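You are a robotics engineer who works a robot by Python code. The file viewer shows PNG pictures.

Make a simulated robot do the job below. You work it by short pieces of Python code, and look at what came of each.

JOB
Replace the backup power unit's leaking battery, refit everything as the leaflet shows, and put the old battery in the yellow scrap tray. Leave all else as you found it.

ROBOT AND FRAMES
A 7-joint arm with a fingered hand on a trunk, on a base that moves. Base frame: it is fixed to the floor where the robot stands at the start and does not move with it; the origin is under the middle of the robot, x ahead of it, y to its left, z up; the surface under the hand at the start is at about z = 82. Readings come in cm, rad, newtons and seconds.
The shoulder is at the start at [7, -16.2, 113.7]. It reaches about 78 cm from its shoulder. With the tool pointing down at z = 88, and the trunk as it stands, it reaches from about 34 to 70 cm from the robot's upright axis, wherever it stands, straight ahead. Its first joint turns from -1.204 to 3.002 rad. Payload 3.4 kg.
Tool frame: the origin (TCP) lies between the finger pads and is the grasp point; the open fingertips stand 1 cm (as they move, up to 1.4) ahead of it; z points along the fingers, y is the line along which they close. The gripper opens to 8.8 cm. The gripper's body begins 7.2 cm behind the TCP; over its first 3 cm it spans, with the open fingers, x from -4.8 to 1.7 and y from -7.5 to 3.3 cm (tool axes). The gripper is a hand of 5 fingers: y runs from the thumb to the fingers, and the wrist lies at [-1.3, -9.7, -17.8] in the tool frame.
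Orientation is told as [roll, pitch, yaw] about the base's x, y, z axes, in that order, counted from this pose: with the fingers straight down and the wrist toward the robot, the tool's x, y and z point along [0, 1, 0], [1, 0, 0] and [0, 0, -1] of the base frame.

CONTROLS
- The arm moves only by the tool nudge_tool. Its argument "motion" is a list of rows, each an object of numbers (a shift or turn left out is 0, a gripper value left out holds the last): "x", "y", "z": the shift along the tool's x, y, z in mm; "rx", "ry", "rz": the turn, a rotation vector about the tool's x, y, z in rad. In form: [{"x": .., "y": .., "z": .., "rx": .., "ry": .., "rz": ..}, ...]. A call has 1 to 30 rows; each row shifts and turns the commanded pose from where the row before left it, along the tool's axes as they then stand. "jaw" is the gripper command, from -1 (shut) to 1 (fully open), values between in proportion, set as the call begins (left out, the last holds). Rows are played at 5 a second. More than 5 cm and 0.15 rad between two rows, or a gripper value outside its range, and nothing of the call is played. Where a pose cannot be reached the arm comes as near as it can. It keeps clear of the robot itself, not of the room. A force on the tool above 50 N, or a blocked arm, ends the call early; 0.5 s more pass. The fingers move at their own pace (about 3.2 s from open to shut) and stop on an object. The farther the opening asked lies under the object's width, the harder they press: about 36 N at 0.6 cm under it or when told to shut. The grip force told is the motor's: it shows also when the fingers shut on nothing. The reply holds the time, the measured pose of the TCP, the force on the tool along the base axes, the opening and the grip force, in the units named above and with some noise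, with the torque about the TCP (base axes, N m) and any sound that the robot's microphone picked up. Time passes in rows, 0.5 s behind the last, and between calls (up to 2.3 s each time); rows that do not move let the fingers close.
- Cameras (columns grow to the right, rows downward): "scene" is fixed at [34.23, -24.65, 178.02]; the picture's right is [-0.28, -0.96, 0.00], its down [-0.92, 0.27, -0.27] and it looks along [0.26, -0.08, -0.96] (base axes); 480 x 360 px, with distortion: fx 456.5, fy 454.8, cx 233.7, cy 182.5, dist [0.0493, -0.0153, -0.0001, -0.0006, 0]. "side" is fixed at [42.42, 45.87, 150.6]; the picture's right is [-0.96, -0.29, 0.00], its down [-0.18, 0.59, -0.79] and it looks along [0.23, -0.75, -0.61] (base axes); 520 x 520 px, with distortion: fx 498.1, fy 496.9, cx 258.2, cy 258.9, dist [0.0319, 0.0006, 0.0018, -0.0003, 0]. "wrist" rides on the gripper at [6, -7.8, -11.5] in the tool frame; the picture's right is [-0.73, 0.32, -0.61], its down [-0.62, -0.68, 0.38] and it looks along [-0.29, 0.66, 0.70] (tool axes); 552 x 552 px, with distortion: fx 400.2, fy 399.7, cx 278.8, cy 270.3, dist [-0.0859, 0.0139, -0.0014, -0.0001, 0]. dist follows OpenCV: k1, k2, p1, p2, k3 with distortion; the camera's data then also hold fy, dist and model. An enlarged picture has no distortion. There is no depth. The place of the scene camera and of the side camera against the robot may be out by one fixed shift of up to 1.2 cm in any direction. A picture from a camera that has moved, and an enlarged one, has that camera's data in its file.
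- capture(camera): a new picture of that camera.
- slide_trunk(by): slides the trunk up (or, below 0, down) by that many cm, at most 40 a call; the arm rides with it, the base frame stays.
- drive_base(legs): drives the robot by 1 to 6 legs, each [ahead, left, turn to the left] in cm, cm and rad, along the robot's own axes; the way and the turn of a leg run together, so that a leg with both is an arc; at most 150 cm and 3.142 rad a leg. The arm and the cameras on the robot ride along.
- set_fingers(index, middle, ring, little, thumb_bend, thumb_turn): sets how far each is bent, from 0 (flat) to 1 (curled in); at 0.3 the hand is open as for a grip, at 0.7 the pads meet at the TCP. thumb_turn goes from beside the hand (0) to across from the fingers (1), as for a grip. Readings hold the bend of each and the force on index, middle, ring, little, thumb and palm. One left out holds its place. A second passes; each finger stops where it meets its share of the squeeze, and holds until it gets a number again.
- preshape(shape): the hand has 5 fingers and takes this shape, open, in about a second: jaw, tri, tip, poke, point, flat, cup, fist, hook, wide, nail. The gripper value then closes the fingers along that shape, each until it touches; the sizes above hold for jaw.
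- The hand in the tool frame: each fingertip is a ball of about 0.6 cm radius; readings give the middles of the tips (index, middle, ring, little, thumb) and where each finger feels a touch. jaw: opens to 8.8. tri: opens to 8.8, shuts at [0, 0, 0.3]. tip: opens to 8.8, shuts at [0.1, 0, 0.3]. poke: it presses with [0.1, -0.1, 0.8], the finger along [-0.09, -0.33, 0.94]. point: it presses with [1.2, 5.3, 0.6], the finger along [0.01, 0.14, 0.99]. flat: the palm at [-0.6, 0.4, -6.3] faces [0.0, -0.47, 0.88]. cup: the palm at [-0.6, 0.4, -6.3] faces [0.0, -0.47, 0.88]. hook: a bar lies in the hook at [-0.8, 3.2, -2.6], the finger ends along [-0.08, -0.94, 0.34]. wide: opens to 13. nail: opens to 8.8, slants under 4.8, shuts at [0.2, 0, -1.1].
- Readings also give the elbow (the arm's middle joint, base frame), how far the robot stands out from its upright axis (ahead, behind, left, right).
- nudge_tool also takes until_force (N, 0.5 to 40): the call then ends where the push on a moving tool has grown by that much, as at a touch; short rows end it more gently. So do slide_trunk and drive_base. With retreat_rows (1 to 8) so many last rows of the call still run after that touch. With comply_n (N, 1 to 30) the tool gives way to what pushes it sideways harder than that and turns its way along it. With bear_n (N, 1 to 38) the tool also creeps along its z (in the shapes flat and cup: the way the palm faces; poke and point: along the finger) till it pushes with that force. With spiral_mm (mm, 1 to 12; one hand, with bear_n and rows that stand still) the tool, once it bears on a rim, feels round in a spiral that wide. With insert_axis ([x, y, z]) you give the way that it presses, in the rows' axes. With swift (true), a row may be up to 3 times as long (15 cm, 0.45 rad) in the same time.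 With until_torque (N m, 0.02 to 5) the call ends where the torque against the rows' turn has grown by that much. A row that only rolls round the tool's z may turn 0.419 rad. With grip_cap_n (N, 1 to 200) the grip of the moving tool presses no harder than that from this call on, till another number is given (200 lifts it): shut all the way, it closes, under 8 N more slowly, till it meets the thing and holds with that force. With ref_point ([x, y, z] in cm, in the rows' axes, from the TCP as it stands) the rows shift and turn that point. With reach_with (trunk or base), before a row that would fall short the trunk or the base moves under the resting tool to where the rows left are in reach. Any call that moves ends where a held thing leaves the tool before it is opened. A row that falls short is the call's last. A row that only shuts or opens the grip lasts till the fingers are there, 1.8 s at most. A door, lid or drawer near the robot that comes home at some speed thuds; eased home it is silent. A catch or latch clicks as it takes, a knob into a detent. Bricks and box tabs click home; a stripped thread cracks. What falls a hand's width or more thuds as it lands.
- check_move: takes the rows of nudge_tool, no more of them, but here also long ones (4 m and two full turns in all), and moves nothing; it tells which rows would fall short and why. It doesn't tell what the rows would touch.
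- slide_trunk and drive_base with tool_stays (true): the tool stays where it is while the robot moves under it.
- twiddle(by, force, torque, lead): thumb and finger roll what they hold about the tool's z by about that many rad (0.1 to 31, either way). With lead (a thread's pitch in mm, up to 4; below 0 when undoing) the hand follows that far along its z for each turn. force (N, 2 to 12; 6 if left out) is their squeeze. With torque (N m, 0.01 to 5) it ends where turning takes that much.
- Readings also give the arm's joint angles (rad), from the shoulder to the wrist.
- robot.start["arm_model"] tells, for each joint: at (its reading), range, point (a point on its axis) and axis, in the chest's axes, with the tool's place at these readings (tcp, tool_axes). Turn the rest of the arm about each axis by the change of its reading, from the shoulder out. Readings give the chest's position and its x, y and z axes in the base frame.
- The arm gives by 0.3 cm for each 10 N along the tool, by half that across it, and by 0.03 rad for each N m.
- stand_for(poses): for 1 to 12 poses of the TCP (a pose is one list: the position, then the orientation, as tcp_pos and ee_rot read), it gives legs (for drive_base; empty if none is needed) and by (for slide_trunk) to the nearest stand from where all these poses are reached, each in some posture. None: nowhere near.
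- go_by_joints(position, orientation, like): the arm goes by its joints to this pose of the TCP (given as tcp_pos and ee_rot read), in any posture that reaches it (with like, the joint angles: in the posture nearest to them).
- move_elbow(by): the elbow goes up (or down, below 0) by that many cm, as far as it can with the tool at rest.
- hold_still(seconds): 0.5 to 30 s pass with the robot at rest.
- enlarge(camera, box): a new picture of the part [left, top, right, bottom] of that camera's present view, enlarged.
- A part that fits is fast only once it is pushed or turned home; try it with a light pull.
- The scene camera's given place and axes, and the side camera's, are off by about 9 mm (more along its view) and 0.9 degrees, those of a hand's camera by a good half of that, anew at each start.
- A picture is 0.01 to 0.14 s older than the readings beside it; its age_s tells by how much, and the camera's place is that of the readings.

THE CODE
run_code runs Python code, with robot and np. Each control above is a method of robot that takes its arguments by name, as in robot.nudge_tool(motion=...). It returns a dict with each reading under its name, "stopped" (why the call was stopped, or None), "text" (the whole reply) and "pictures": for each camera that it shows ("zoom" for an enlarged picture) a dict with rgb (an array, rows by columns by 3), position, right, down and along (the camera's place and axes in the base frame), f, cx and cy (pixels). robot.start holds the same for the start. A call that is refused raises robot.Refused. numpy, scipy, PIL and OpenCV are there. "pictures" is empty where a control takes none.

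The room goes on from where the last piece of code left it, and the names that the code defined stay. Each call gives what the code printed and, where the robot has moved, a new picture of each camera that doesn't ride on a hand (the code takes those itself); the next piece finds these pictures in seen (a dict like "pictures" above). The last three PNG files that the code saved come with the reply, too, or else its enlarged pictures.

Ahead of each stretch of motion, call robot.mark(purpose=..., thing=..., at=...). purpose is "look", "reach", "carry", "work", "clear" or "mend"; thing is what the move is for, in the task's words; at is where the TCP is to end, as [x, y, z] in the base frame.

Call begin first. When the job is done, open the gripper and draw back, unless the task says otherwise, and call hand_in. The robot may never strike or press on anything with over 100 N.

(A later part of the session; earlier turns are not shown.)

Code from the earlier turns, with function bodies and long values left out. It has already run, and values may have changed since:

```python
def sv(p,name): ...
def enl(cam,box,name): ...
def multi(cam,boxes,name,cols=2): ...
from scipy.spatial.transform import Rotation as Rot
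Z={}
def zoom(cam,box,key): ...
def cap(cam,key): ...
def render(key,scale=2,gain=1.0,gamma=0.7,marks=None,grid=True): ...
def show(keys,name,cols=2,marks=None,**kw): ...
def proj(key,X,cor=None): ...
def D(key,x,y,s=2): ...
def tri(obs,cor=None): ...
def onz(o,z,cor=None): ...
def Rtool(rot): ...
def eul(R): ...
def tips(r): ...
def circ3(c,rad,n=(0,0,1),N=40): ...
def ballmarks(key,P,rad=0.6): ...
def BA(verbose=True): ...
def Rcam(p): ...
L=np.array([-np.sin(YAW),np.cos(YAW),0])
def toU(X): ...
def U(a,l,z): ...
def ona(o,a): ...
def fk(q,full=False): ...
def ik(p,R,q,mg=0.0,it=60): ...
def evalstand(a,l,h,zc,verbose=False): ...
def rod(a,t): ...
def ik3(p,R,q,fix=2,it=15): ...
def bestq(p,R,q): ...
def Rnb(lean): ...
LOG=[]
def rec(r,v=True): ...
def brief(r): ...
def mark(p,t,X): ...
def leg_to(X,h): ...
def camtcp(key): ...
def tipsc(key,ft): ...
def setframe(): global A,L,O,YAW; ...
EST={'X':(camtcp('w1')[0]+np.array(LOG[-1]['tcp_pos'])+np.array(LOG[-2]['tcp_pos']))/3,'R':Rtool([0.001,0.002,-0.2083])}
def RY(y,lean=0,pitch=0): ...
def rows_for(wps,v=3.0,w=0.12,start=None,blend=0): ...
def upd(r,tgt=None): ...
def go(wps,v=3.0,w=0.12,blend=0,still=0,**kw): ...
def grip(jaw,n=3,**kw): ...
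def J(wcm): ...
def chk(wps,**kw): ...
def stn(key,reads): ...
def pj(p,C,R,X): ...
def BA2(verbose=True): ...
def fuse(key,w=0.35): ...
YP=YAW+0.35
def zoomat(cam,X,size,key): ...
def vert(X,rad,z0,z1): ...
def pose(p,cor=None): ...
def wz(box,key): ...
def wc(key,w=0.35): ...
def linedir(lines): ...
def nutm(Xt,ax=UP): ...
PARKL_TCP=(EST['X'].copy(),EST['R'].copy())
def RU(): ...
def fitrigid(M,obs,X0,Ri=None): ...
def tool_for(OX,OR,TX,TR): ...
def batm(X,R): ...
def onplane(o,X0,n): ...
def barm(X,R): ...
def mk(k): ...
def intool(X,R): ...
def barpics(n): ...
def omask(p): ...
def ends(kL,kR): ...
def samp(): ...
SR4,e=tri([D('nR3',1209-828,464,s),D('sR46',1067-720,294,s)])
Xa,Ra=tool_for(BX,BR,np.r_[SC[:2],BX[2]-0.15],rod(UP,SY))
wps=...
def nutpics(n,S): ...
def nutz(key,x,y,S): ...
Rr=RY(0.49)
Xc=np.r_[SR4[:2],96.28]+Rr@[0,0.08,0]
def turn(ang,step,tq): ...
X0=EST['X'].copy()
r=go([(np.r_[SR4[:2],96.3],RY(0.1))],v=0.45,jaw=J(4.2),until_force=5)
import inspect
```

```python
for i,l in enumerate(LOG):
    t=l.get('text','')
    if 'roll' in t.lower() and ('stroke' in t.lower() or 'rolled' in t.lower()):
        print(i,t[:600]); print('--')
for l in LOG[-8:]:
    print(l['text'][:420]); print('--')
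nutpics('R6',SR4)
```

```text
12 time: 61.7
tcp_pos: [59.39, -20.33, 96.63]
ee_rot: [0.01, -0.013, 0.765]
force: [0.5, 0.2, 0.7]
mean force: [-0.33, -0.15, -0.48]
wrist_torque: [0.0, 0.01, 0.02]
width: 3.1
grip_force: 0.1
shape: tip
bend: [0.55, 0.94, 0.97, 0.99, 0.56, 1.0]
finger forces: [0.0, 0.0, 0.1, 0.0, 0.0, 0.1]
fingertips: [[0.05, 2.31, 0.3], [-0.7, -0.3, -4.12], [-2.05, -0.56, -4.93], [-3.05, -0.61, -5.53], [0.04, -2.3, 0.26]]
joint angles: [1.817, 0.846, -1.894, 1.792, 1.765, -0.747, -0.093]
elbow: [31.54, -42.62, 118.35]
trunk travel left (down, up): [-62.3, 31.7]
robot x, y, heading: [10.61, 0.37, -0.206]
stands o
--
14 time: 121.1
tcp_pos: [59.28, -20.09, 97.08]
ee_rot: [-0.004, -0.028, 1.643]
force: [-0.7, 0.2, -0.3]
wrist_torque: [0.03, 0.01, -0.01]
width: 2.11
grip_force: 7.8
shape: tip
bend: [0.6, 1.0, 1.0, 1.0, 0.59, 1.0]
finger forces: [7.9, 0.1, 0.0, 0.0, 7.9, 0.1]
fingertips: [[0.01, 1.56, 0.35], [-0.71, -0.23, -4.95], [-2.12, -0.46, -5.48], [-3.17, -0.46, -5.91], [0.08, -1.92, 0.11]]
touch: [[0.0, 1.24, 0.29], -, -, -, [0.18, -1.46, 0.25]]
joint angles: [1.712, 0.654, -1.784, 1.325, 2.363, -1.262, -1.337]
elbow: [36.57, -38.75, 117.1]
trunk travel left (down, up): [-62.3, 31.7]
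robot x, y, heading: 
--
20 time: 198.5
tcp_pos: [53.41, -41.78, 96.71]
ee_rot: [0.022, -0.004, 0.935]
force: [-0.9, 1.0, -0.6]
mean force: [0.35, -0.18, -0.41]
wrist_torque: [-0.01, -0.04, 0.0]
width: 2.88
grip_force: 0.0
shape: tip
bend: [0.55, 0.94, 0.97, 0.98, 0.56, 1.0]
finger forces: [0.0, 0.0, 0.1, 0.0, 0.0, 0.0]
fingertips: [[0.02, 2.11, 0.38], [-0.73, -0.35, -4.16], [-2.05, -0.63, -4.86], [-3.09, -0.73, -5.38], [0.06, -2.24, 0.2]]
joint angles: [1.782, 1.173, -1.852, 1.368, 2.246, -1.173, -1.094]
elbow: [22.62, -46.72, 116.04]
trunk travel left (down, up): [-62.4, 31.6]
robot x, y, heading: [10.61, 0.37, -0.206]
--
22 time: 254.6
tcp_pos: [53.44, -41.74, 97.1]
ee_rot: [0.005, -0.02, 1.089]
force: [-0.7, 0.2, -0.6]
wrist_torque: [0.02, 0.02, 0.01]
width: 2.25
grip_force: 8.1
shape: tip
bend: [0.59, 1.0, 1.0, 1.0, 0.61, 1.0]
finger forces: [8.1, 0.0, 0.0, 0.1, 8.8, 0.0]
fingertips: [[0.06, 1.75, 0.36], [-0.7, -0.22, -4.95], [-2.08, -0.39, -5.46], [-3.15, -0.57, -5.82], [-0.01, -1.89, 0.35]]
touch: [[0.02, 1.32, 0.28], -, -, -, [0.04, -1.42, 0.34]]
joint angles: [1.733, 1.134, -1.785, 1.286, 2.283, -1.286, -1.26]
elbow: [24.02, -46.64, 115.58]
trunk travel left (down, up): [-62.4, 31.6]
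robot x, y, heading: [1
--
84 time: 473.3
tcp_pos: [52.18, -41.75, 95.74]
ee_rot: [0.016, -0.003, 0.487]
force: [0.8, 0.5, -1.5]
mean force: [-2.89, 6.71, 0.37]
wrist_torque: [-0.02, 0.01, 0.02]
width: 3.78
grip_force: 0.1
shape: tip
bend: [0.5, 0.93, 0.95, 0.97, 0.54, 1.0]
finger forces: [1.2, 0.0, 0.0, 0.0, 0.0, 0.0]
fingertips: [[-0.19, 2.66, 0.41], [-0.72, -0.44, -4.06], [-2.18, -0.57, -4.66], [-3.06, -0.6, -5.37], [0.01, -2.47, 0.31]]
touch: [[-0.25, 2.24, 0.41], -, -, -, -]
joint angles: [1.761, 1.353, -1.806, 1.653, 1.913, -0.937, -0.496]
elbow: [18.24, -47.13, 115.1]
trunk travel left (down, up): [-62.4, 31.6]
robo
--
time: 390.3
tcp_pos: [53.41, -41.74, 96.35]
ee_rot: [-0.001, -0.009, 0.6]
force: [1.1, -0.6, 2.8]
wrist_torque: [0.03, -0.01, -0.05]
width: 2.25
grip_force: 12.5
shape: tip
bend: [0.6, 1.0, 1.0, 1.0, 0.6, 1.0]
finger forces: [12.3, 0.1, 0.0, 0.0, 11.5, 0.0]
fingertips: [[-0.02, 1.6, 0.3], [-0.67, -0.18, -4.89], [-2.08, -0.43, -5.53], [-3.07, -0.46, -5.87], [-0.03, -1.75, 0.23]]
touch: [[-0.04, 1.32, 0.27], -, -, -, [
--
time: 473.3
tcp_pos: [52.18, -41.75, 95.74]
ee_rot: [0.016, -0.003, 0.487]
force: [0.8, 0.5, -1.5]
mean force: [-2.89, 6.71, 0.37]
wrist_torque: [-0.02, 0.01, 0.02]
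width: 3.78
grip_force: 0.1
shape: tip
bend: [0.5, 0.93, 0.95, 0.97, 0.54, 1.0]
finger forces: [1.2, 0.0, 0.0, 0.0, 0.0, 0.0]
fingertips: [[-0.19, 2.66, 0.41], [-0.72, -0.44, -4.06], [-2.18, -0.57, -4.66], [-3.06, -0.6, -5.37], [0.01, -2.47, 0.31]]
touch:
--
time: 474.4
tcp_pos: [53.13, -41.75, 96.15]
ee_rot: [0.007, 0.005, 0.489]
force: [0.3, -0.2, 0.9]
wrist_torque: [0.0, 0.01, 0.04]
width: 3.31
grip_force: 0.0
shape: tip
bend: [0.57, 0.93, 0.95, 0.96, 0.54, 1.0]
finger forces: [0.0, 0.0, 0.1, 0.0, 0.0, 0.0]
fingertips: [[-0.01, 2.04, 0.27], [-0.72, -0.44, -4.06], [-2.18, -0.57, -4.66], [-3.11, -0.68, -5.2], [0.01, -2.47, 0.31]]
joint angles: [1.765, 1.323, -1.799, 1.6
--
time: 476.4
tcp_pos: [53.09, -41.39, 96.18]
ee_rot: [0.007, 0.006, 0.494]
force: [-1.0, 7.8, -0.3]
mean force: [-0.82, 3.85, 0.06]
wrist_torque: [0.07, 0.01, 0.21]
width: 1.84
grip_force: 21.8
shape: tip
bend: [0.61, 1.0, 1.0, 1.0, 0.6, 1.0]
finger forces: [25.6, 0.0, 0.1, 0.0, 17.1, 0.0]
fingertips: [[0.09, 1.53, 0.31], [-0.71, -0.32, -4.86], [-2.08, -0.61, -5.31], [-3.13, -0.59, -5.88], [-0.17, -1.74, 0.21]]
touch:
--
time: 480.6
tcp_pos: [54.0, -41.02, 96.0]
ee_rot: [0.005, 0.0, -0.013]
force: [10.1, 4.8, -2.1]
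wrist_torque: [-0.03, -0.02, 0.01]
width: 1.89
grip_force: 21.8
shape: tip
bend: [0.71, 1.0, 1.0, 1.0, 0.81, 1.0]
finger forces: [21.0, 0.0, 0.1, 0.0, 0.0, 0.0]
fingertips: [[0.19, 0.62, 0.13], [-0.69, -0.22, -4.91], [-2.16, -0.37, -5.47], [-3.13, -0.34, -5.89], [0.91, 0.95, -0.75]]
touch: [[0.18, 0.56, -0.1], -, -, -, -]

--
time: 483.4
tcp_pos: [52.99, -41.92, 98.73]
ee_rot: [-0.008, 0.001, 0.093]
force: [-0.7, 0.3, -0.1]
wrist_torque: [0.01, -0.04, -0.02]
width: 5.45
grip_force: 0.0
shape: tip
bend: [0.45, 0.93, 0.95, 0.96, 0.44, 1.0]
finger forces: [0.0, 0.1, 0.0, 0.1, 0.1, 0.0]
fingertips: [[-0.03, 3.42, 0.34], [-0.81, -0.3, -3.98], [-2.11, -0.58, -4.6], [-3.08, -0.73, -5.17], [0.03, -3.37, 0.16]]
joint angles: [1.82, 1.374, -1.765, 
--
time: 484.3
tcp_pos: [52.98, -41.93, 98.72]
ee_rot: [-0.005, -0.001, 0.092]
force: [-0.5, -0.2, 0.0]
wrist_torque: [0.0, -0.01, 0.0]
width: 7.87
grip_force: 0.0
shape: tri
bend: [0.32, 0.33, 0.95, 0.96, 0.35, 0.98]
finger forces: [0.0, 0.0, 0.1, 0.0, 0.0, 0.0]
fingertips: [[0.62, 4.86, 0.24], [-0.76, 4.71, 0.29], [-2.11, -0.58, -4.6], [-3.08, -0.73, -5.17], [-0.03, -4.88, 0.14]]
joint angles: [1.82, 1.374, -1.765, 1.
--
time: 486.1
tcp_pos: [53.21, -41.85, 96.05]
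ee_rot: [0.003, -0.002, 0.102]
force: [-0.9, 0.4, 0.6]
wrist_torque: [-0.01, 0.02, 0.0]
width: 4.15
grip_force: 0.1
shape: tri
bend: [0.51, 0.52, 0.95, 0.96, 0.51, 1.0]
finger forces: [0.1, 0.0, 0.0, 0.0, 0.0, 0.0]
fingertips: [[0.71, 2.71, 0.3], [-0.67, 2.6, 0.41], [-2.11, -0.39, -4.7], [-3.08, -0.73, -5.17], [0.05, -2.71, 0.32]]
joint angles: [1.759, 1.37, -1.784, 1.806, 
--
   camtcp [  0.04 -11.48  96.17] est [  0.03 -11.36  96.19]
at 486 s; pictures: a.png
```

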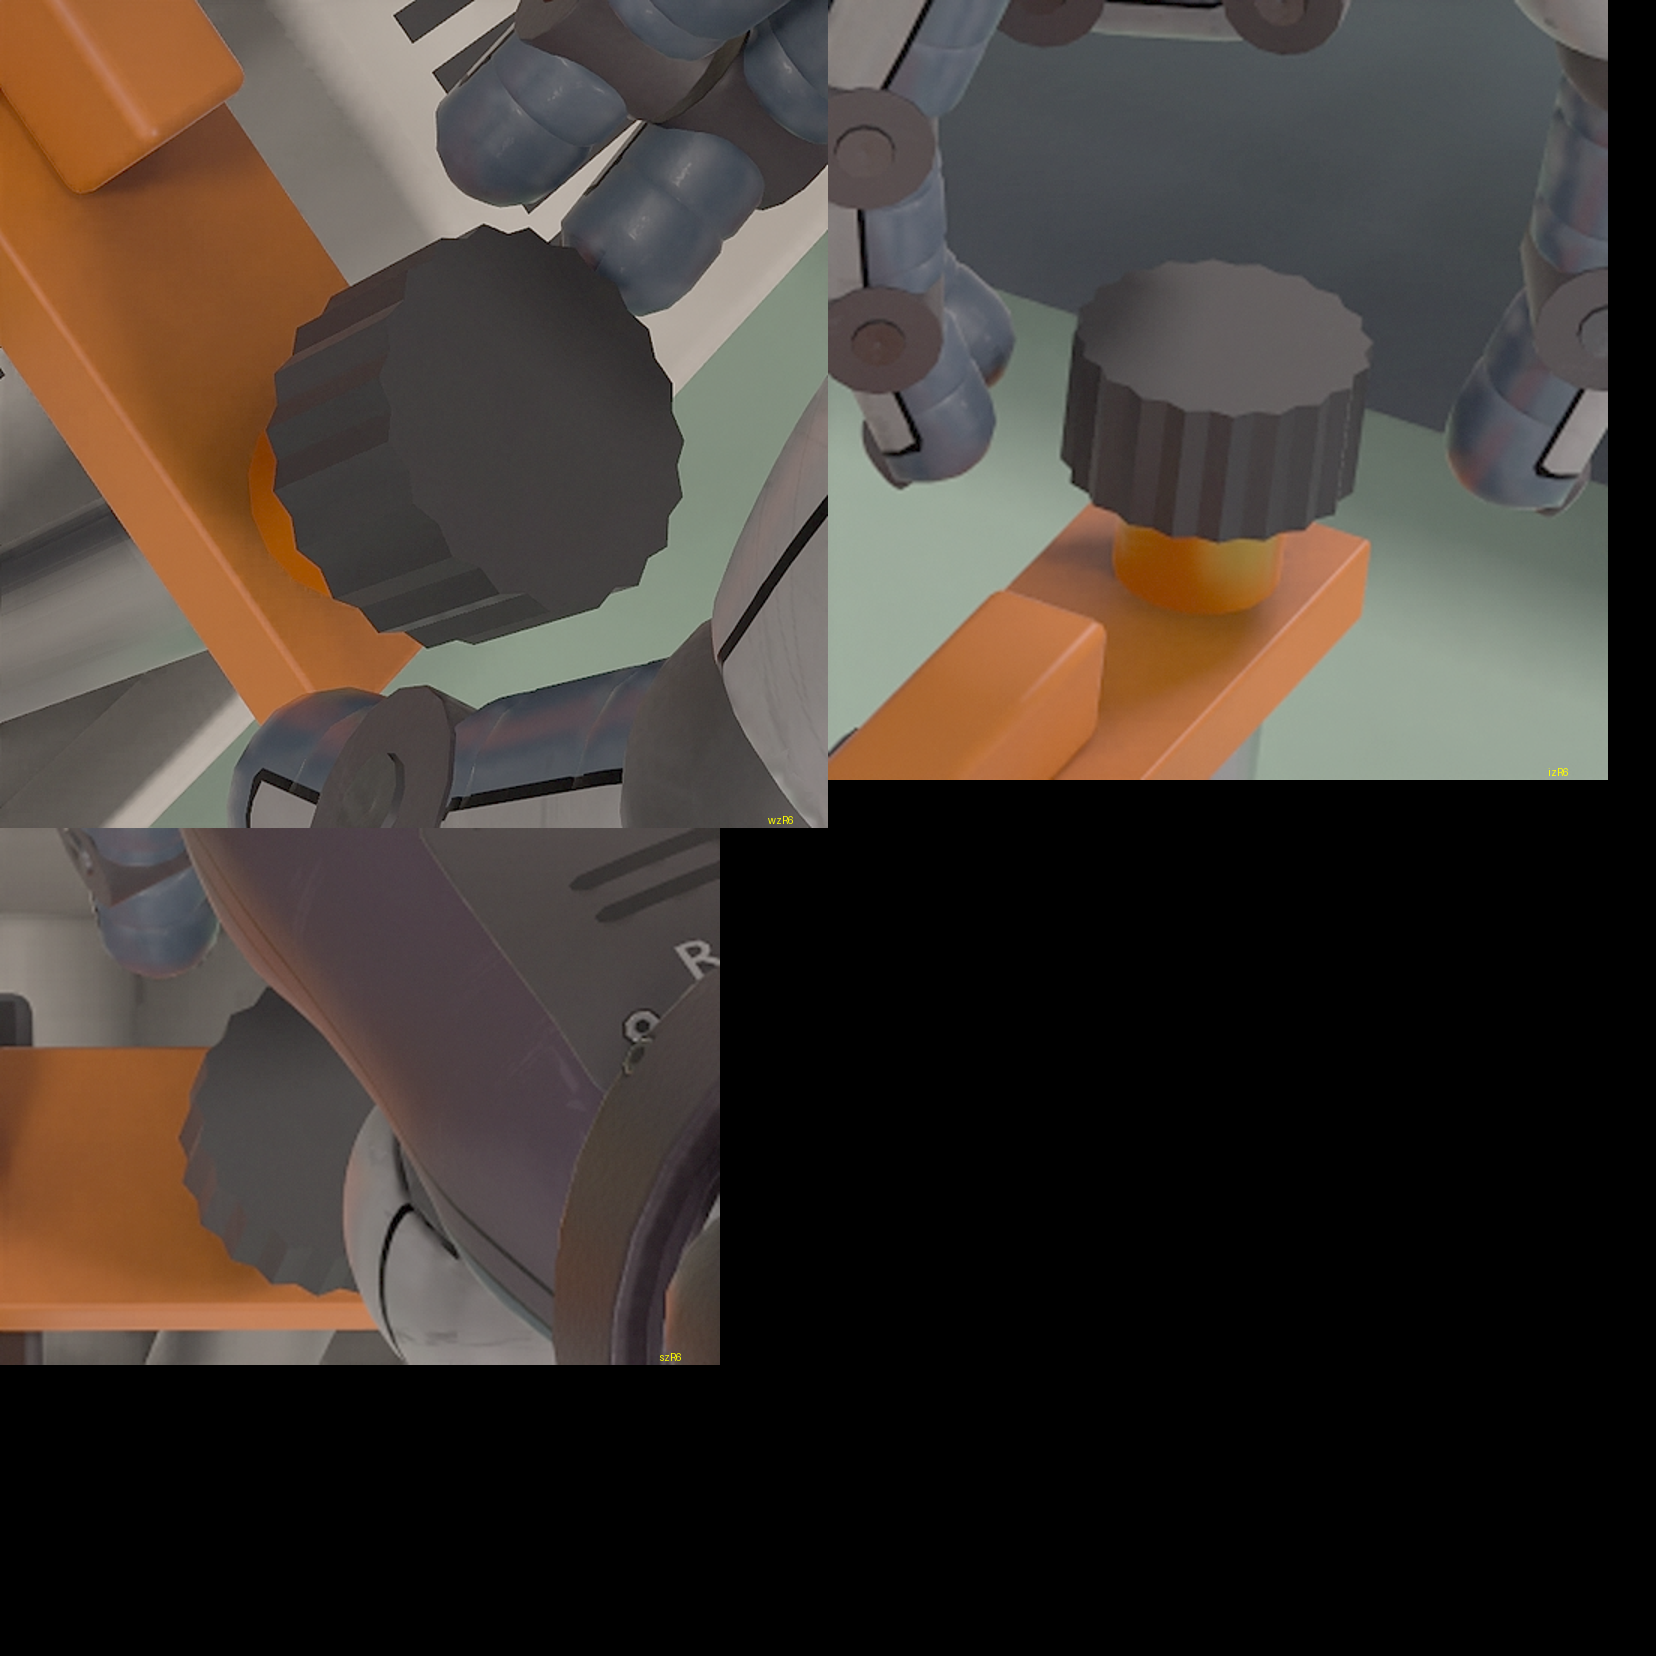

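```python
X=U(0.02,-11.20,96.30)
mark('work','right thumb nut',X)
r=go([(X,None)],still=6,jaw=-1,grip_cap_n=26)
print(r['fingertips'],r['finger_forces'],r.get('touch'),r['wrist_torque'],r.get('mean_force'))
nutpics('R7',SR4)
```

```text
t 488.0 U [ -0.06 -11.06  96.27] rot [0.003, -0.003, 0.102] F [0.4, 0.4, -0.6] T [-0.03, -0.06, -0.03] w 1.88 g 21.6 ff [8.9, 8.9, 0.1, 0.0, 18.6, 0.1] stop None
   q [ 1.76  1.37 -1.78  1.81  1.5  -0.9   0.18] chest [11.15, 0.63, 113.74]
   > mean force: [-0.46, 0.6, 0.02]
   > touch: [[0.67, 1.27, 0.35], [-0.7, 1.34, 0.33], -, -, [0.07, -1.28, 0.24]]
   > joints allow a turn about the tool's z of: [1.571, -1.222]
   target [  0.02 -11.2   96.3 ] rows 7
Traceback (most recent call last):
  File "code78", line 4, in <module>
    print(r['fingertips'],r['finger_forces'],r.get('touch'),r['wrist_torque'],r.get('mean_force'))
                          ~^^^^^^^^^^^^^^^^^
KeyError: 'finger_forces'
at 488 s; pictures: scene, side
```

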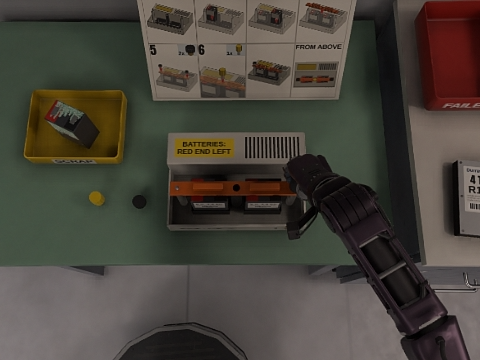

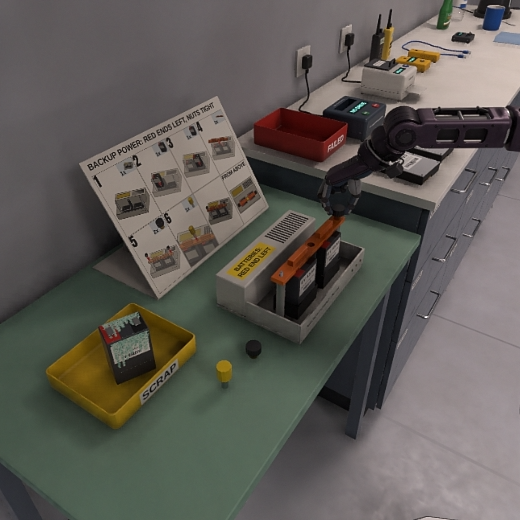

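```python
wz([195,265,355,425],'wzR7'); zoomat('side',SR4+[0,0,1],36,'izR7')
r=rec(robot.nudge_tool(motion=[{'rz':0.04}]*15,until_torque=0.25)); upd(r)
print(r['text'])
wz([195,265,355,425],'wzR8'); zoomat('side',SR4+[0,0,1],36,'izR8')
show(['wzR7','izR7','wzR8','izR8'],'a.png',scale=1.2,grid=False,gamma=0.6)
```

```text
t 491.1 U [ -0.06 -11.06  96.16] rot [0.006, -0.002, -0.248] F [1.0, 0.1, 0.4] T [0.03, -0.04, 0.24] w 1.65 g 25.9 ff [16.8, 14.7, 0.0, 0.0, 25.5, 0.0] stop stopped in row 10: the torque grew by the amount asked; the commanded pose is now the measured one
   q [ 1.75  1.35 -1.77  1.93  1.18 -1.02  0.75] chest [11.2, 0.6, 113.74]
   > touch: [[0.69, 1.22, 0.3], [-0.56, 1.39, 0.26], -, -, [-0.26, -1.21, 0.19]]
   > joints allow a turn about the tool's z of: [1.222, -1.571]
   > stopped in row 10: the torque grew by the amount asked; the commanded pose is now the measured one
time: 491.1
tcp_pos: [53.18, -41.63, 96.16]
ee_rot: [0.006, -0.002, -0.248]
force: [1.0, 0.1, 0.4]
wrist_torque: [0.03, -0.04, 0.24]
width: 1.65
grip_force: 25.9
shape: tri
bend: [0.63, 0.61, 1.0, 1.0, 0.6, 1.0]
finger forces: [16.8, 14.7, 0.0, 0.0, 25.5, 0.0]
fingertips: [[0.83, 1.4, 0.36], [-0.7, 1.75, 0.34], [-2.16, -0.26, -5.51], [-3.11, -0.44, -5.9], [-0.36, -1.56, 0.22]]
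touch: [[0.69, 1.22, 0.3], [-0.56, 1.39, 0.26], -, -, [-0.26, -1.21, 0.19]]
joint angles: [1.749, 1.354, -1.768, 1.93, 1.178, -1.025, 0.747]
elbow: [18.19, -46.87, 114.72]
joints allow a turn about the tool's z of: [1.222, -1.571]
trunk travel left (down, up): [-62.4, 31.6]
robot x, y, heading: [11.07, 0.79, -0.201]
stands out: [54.5, 26.1, 26.1, 52.5]
chest position: [11.2, 0.6, 113.74]
chest axes: [[0.9802, -0.198, -0.0008], [0.198, 0.9802, 0.0024], [0.0003, -0.0025, 1.0]]
stopped in row 10: the torque grew by the amount asked; the commanded pose is now the measured one
at 491 s; pictures: scene, side, a.png
```

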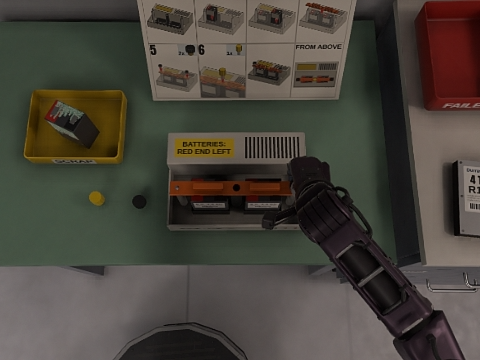

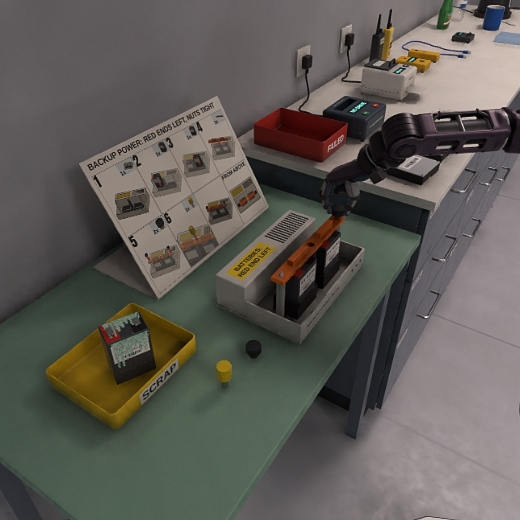

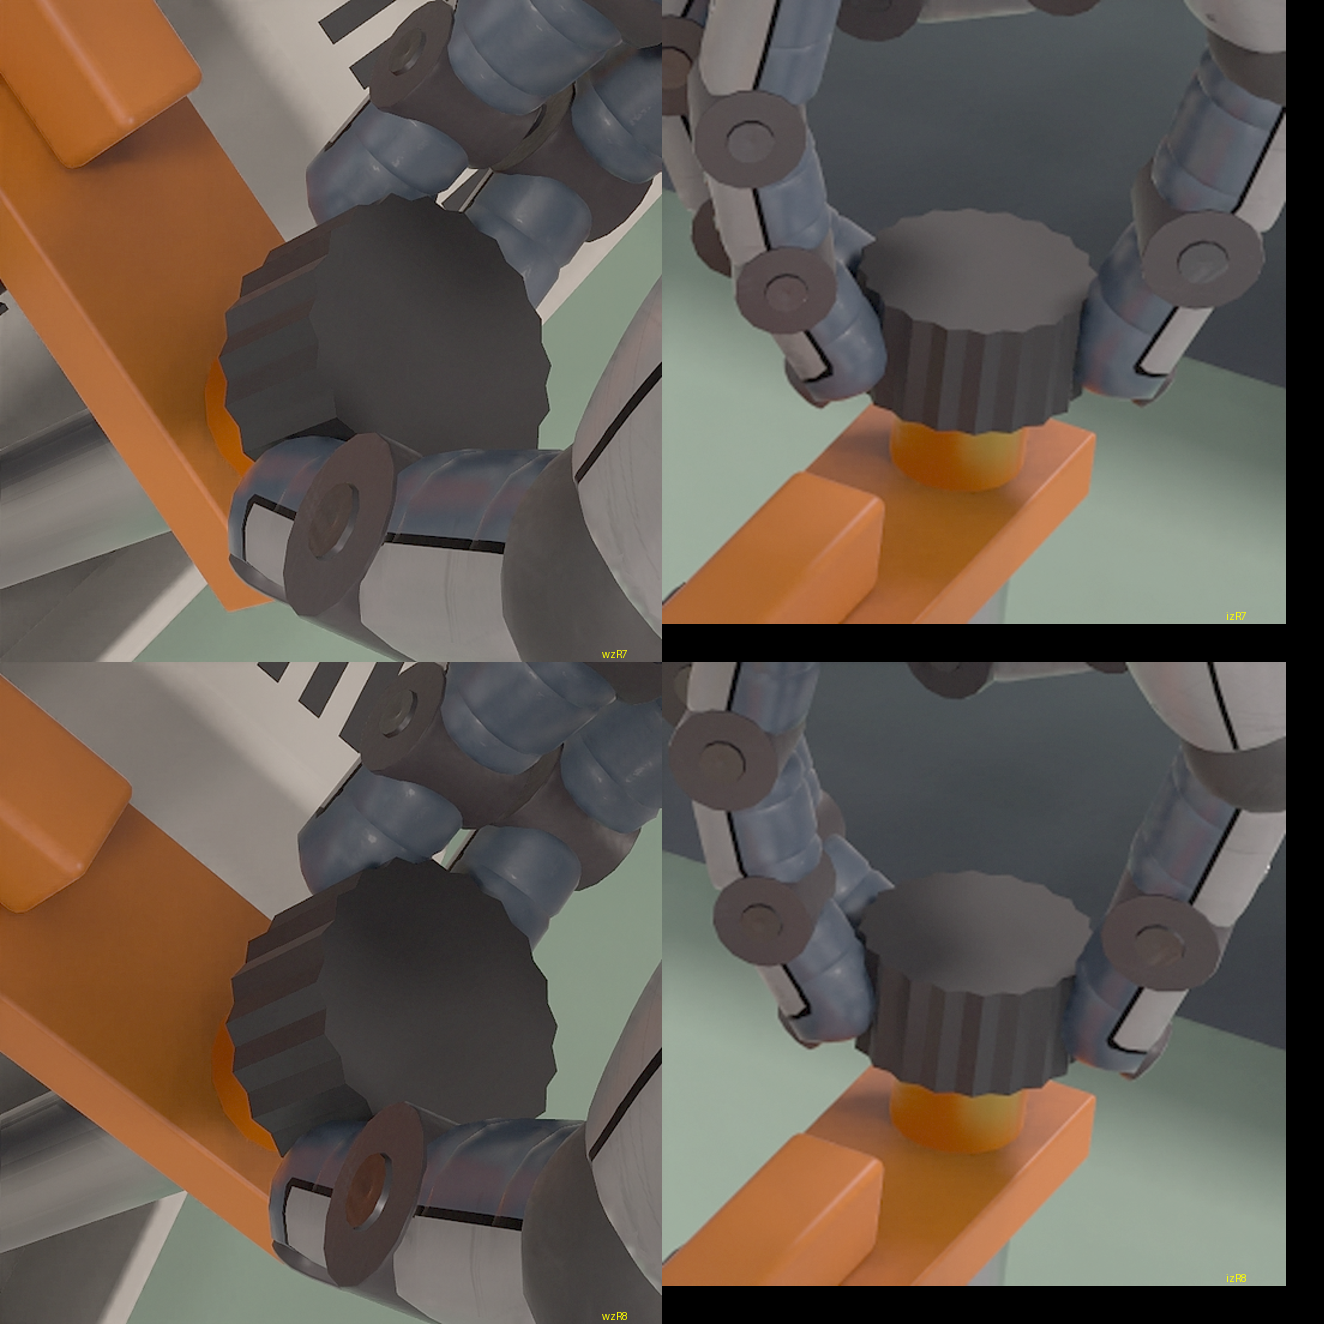

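```python
mark('clear','right thumb nut',U(0,-11.15,99.4))
grip(J(4.6),4)
Xa=PARKL_TCP+np.array([0,0,5.0])
wps=[(U(0,-11.15,99.6),None,1.5),(U(-0.1,19.5,99.6),RY(YP),4.0),(U(-0.1,20.44,96.0),RY(YP),2.5),(Xa,RY(YP),2.5)]
print(chk(wps))
mark('reach','left thumb nut',PARKL_TCP)
r=go(wps,blend=1.0)
r=rec(robot.preshape(shape='tip'),False); upd(r,(EST['X'],EST['R']))
wc('wL1'); 
NL=U(-0.15,20.5,84.5)
zoomat('side',NL,60,'iL1'); zoomat('scene',NL,60,'sL1')
show(['wL1','iL1','sL1'],'a.png',scale=1.5,grid=False,gamma=0.6)
```

```text
t 492.9 U [ -0.12 -11.04  96.21] rot [0.005, 0.003, -0.255] F [-0.9, -0.2, 1.5] T [0.0, 0.0, -0.02] w 4.59 g 0.0 ff [0.0, 0.1, 0.0, 0.0, 0.0, 0.0] stop None
   q [ 1.75  1.35 -1.77  1.93  1.18 -1.03  0.76] chest [11.16, 0.62, 113.74]
   > mean force: [0.36, 0.09, -0.02]
   > joints allow a turn about the tool's z of: [1.222, -1.571]
   tips [[0.71, 2.91, 0.23], [-0.8, 2.93, 0.34], [-2.08, -0.6, -4.7], [-3.01, -0.81, -5.14], [0.02, -3.01, 0.21]]
Traceback (most recent call last):
  File "code80", line 3, in <module>
    Xa=PARKL_TCP+np.array([0,0,5.0])
       ~~~~~~~~~^~~~~~~~~~~~~~~~~~~~
ValueError: setting an array element with a sequence. The requested array has an inhomogeneous shape after 2 dimensions. The detected shape was (2, 3) + inhomogeneous part.
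at 493 s; pictures: scene, side
```

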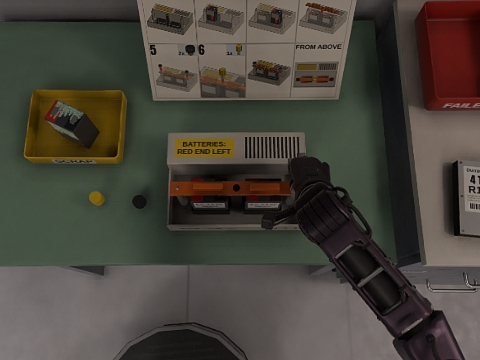

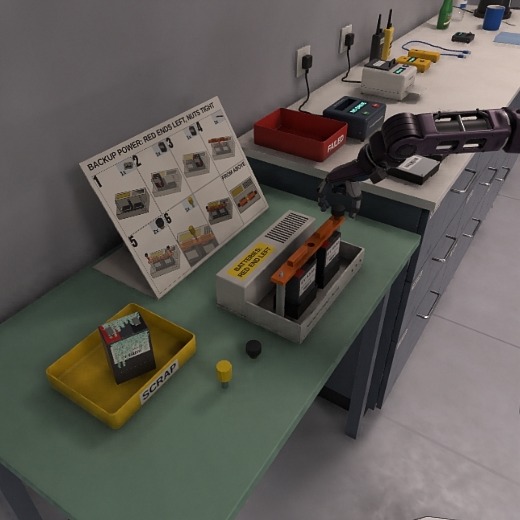

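```python
XL=PARKL_TCP[0]; print(toU(XL))
Xa=XL+np.array([0,0,5.0])
wps=[(U(-0.03,-11.13,99.6),None,1.5),(U(-0.1,19.5,99.6),RY(YP),4.0),(U(-0.1,20.44,96.0),RY(YP),2.5),(Xa,RY(YP),2.5)]
print(chk(wps))
mark('reach','left thumb nut',XL)
r=go(wps,blend=1.0)
r=rec(robot.preshape(shape='tip'),False); upd(r,(EST['X'],EST['R']))
wc('wL1'); 
NL=U(-0.15,20.5,84.5)
zoomat('side',NL,60,'iL1'); zoomat('scene',NL,60,'sL1')
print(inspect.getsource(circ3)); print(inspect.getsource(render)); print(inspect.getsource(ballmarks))
show(['wL1','iL1','sL1'],'a.png',scale=1.5,grid=False,gamma=0.6)
```

```text
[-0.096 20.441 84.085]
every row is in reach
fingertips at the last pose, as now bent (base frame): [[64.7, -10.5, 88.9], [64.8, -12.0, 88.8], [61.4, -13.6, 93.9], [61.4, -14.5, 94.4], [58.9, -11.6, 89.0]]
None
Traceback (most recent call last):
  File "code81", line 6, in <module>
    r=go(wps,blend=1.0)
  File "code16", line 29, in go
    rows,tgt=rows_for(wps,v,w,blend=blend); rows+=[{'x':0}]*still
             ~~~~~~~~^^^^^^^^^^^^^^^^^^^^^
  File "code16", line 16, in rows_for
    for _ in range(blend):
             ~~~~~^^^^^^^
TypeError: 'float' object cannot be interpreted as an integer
at 493 s; pictures: scene, side
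```

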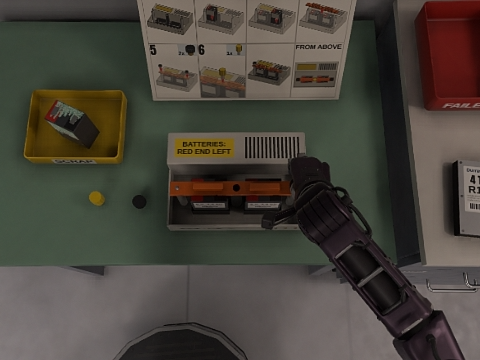

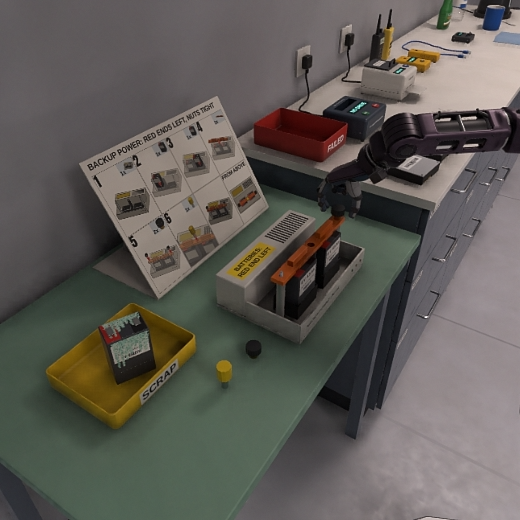

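```python
rows,tgt=rows_for(wps,3.0,0.12,blend=1)
X,R=EST['X'].copy(),EST['R'].copy()
for q in rows:
    X=X+R@np.array([q.get(k,0) for k in 'xyz'])/10; R=R@Rot.from_rotvec([q.get(k,0) for k in ('rx','ry','rz')]).as_matrix(); print(np.round(toU(X),1))
```

```text
[ -0.1 -11.1  97.3]
[ -0.  -11.1  98.5]
[ -0.  -10.2  99.3]
[-0.  -7.3 99.6]
[-0.  -3.5 99.6]
[-0.1  0.4 99.6]
[-0.1  4.2 99.6]
[-0.1  8.  99.6]
[-0.1 11.8 99.6]
[-0.1 15.7 99.6]
[-0.1 18.7 99.1]
[-0.1 20.  97.8]
[-0.1 20.3 95.9]
[-0.1 20.4 93.7]
[-0.1 20.4 91.4]
[-0.1 20.4 89.1]
at 493 s; pictures: none, as the robot has not moved
```

```python
mark('reach','left thumb nut',XL)
r=go(wps,blend=1)
r=rec(robot.preshape(shape='tip'),False); upd(r,(EST['X'],EST['R']))
wc('wL1'); 
NL=U(-0.15,20.5,84.58)
zoomat('side',NL,50,'iL1'); zoomat('scene',NL,50,'sL1')
u,v=proj('wL1',NL); wz([u-70,v-70,u+70,v+70],'wL1z')
show(['wL1','wL1z','iL1','sL1'],'a.png',scale=1.5,grid=False,gamma=0.6,marks=lambda k:[proj(k,circ3(NL,1.35)),proj(k,NL)])
```

```text
t 497.0 U [-0.16 20.46 89.11] rot [0.006, 0.0, 0.065] F [0.7, 0.6, -1.0] T [-0.02, 0.0, 0.01] w 4.59 g 0.1 ff [0.0, 0.0, 0.1, 0.0, 0.1, 0.1] stop None
   q [ 1.55  0.55 -1.78  1.89  0.85 -1.12  1.3 ] chest [11.19, 0.81, 113.7]
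   > joints allow a turn about the tool's z of: [1.745, -1.92]
   target [-0.1  20.44 89.09] rows 16
   camtcp [ 0.05 20.39 89.15] est [-0.07 20.43 89.12]
at 498 s; pictures: scene, side, a.png
```

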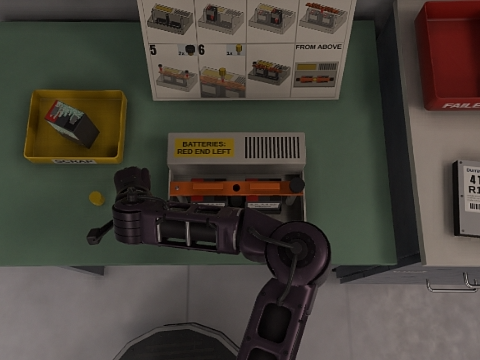

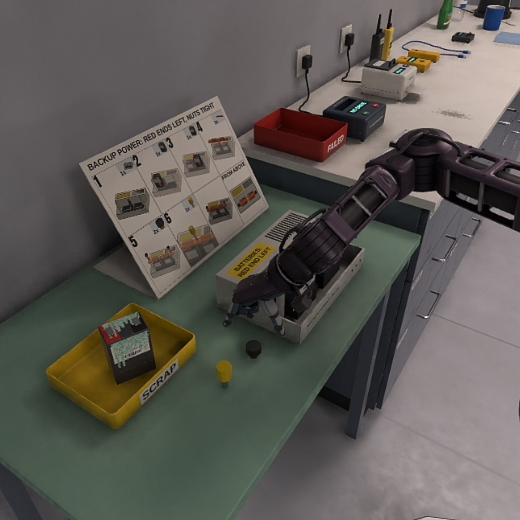

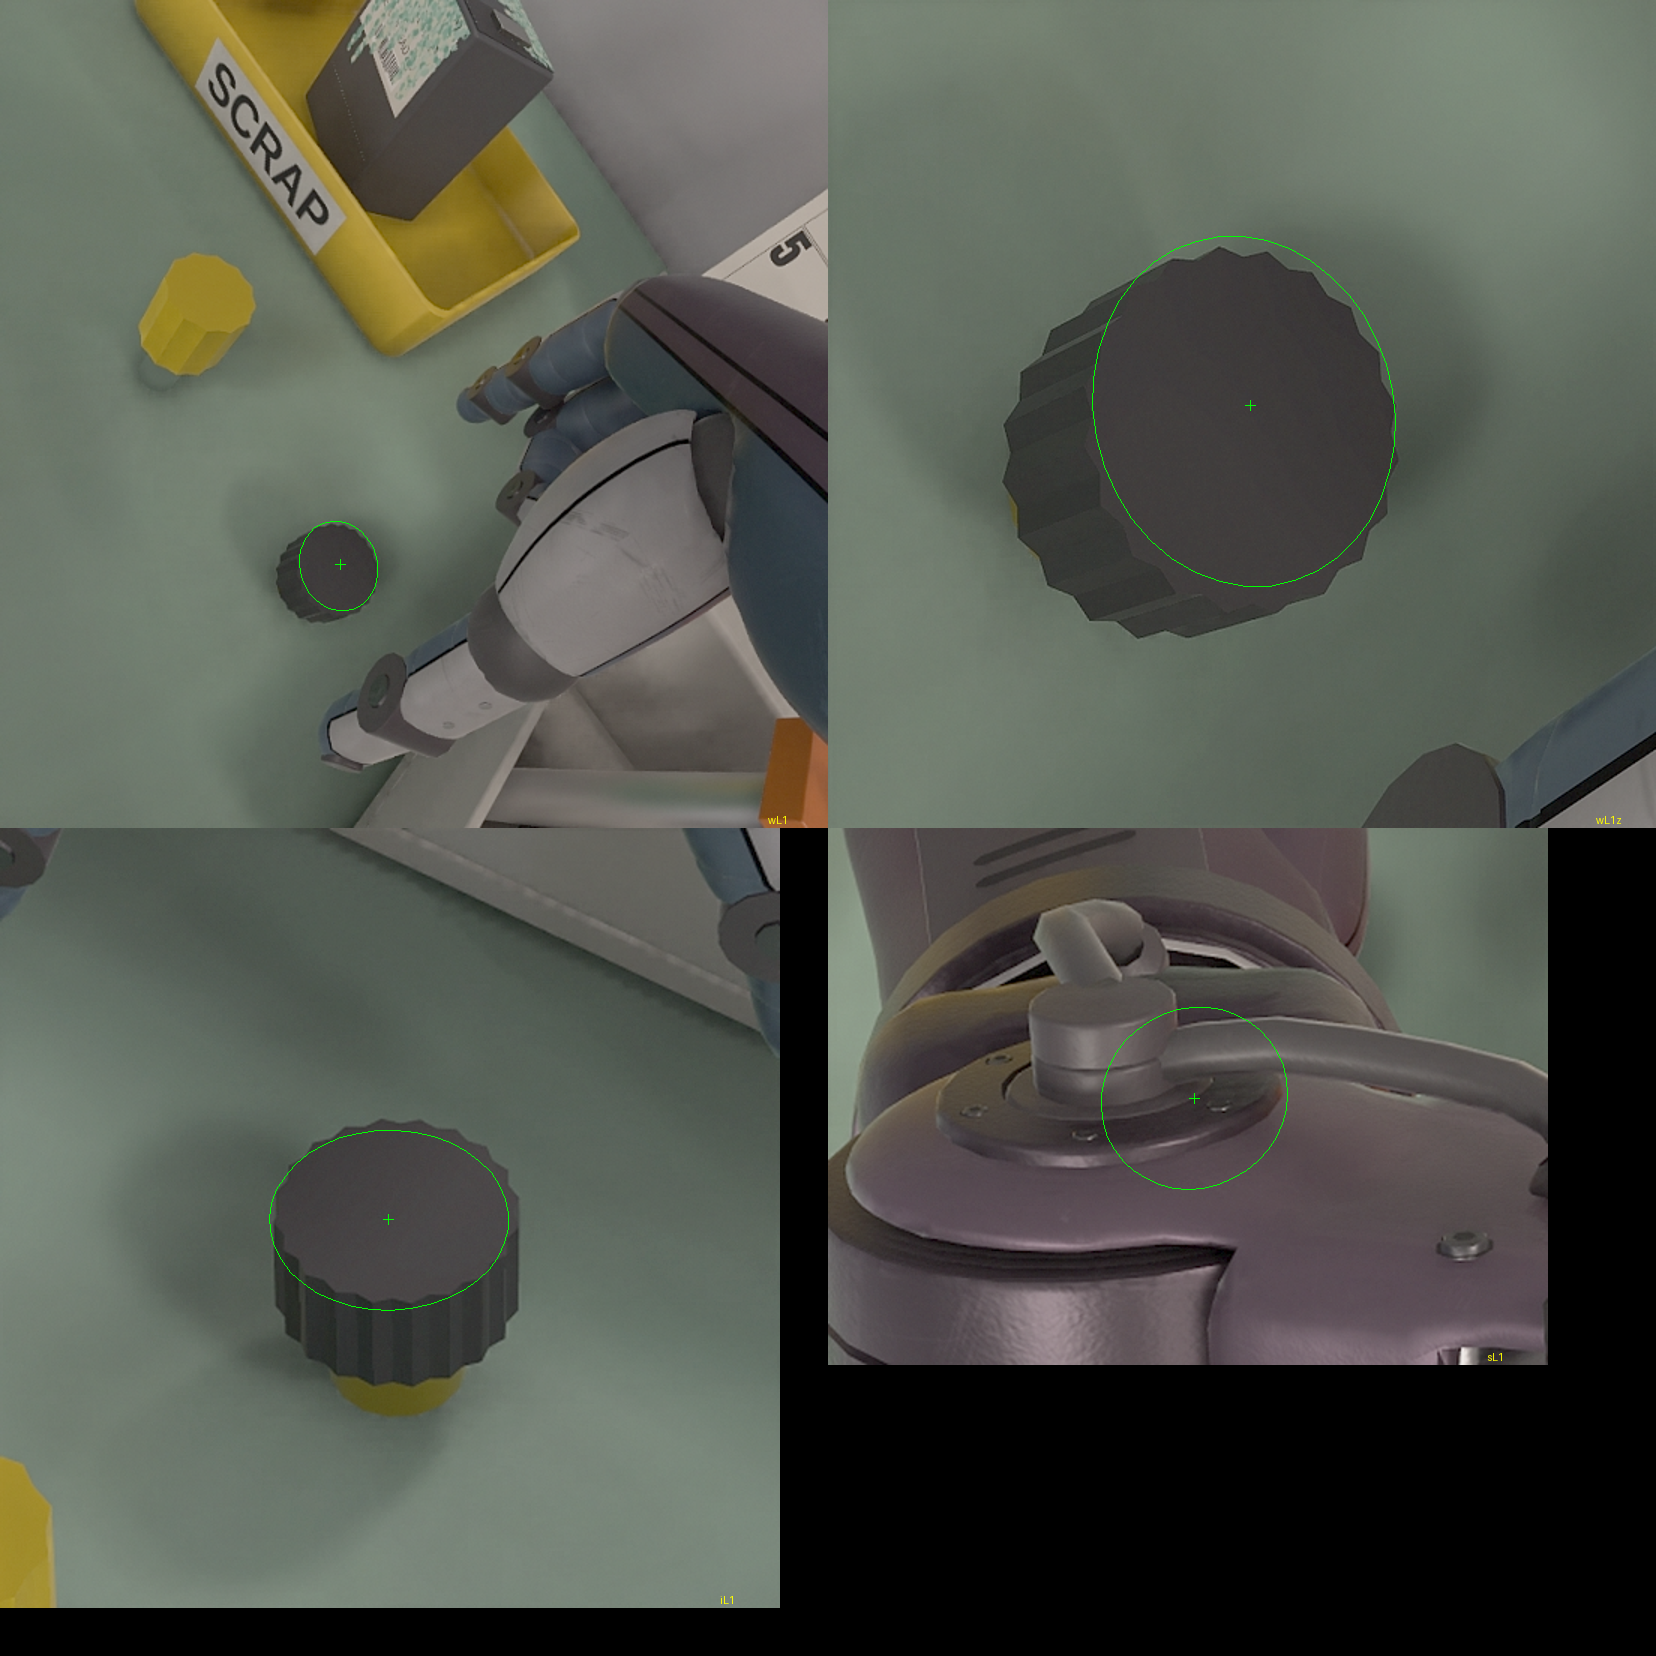

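```python
XL=U(-0.16,20.40,84.12)
mark('reach','left thumb nut',XL)
r=go([(XL+[0,0,1.5],RY(YP),1.0),(XL,RY(YP),0.6)],jaw=J(4.2),still=1)
wc('wL2'); wz([215,255,375,415],'wL2z'); zoomat('side',NL,50,'iL2')
def tcpmarks(k):
    X,R=EST['X'],EST['R']
    if k=='w9z': X,R=Z['w9z']['tool']
    return []
show(['wL2z','w9z','iL2'],'a.png',scale=1.5,grid=False,gamma=0.6)
print(r['fingertips'])
```

```text
t 499.7 U [-0.17 20.36 84.24] rot [-0.006, -0.003, 0.075] F [-0.4, 0.1, 0.6] T [-0.01, 0.0, 0.0] w 4.18 g 0.0 ff [0.0, 0.0, 0.0, 0.1, 0.0, 0.0] stop None
   q [ 1.46  0.54 -1.84  1.85  0.72 -1.06  1.34] chest [11.31, 0.79, 113.56]
   > joints allow a turn about the tool's z of: [1.92, -0.698]
   target [-0.16 20.4  84.12] rows 8
   camtcp [-0.19 20.28 84.38] est [-0.17 20.35 84.23]
[[-0.03, 2.64, 0.4], [-0.68, -0.35, -3.96], [-2.08, -0.6, -4.7], [-3.01, -0.81, -5.14], [0.09, -2.7, 0.33]]
at 500 s; pictures: scene, side, a.png
```

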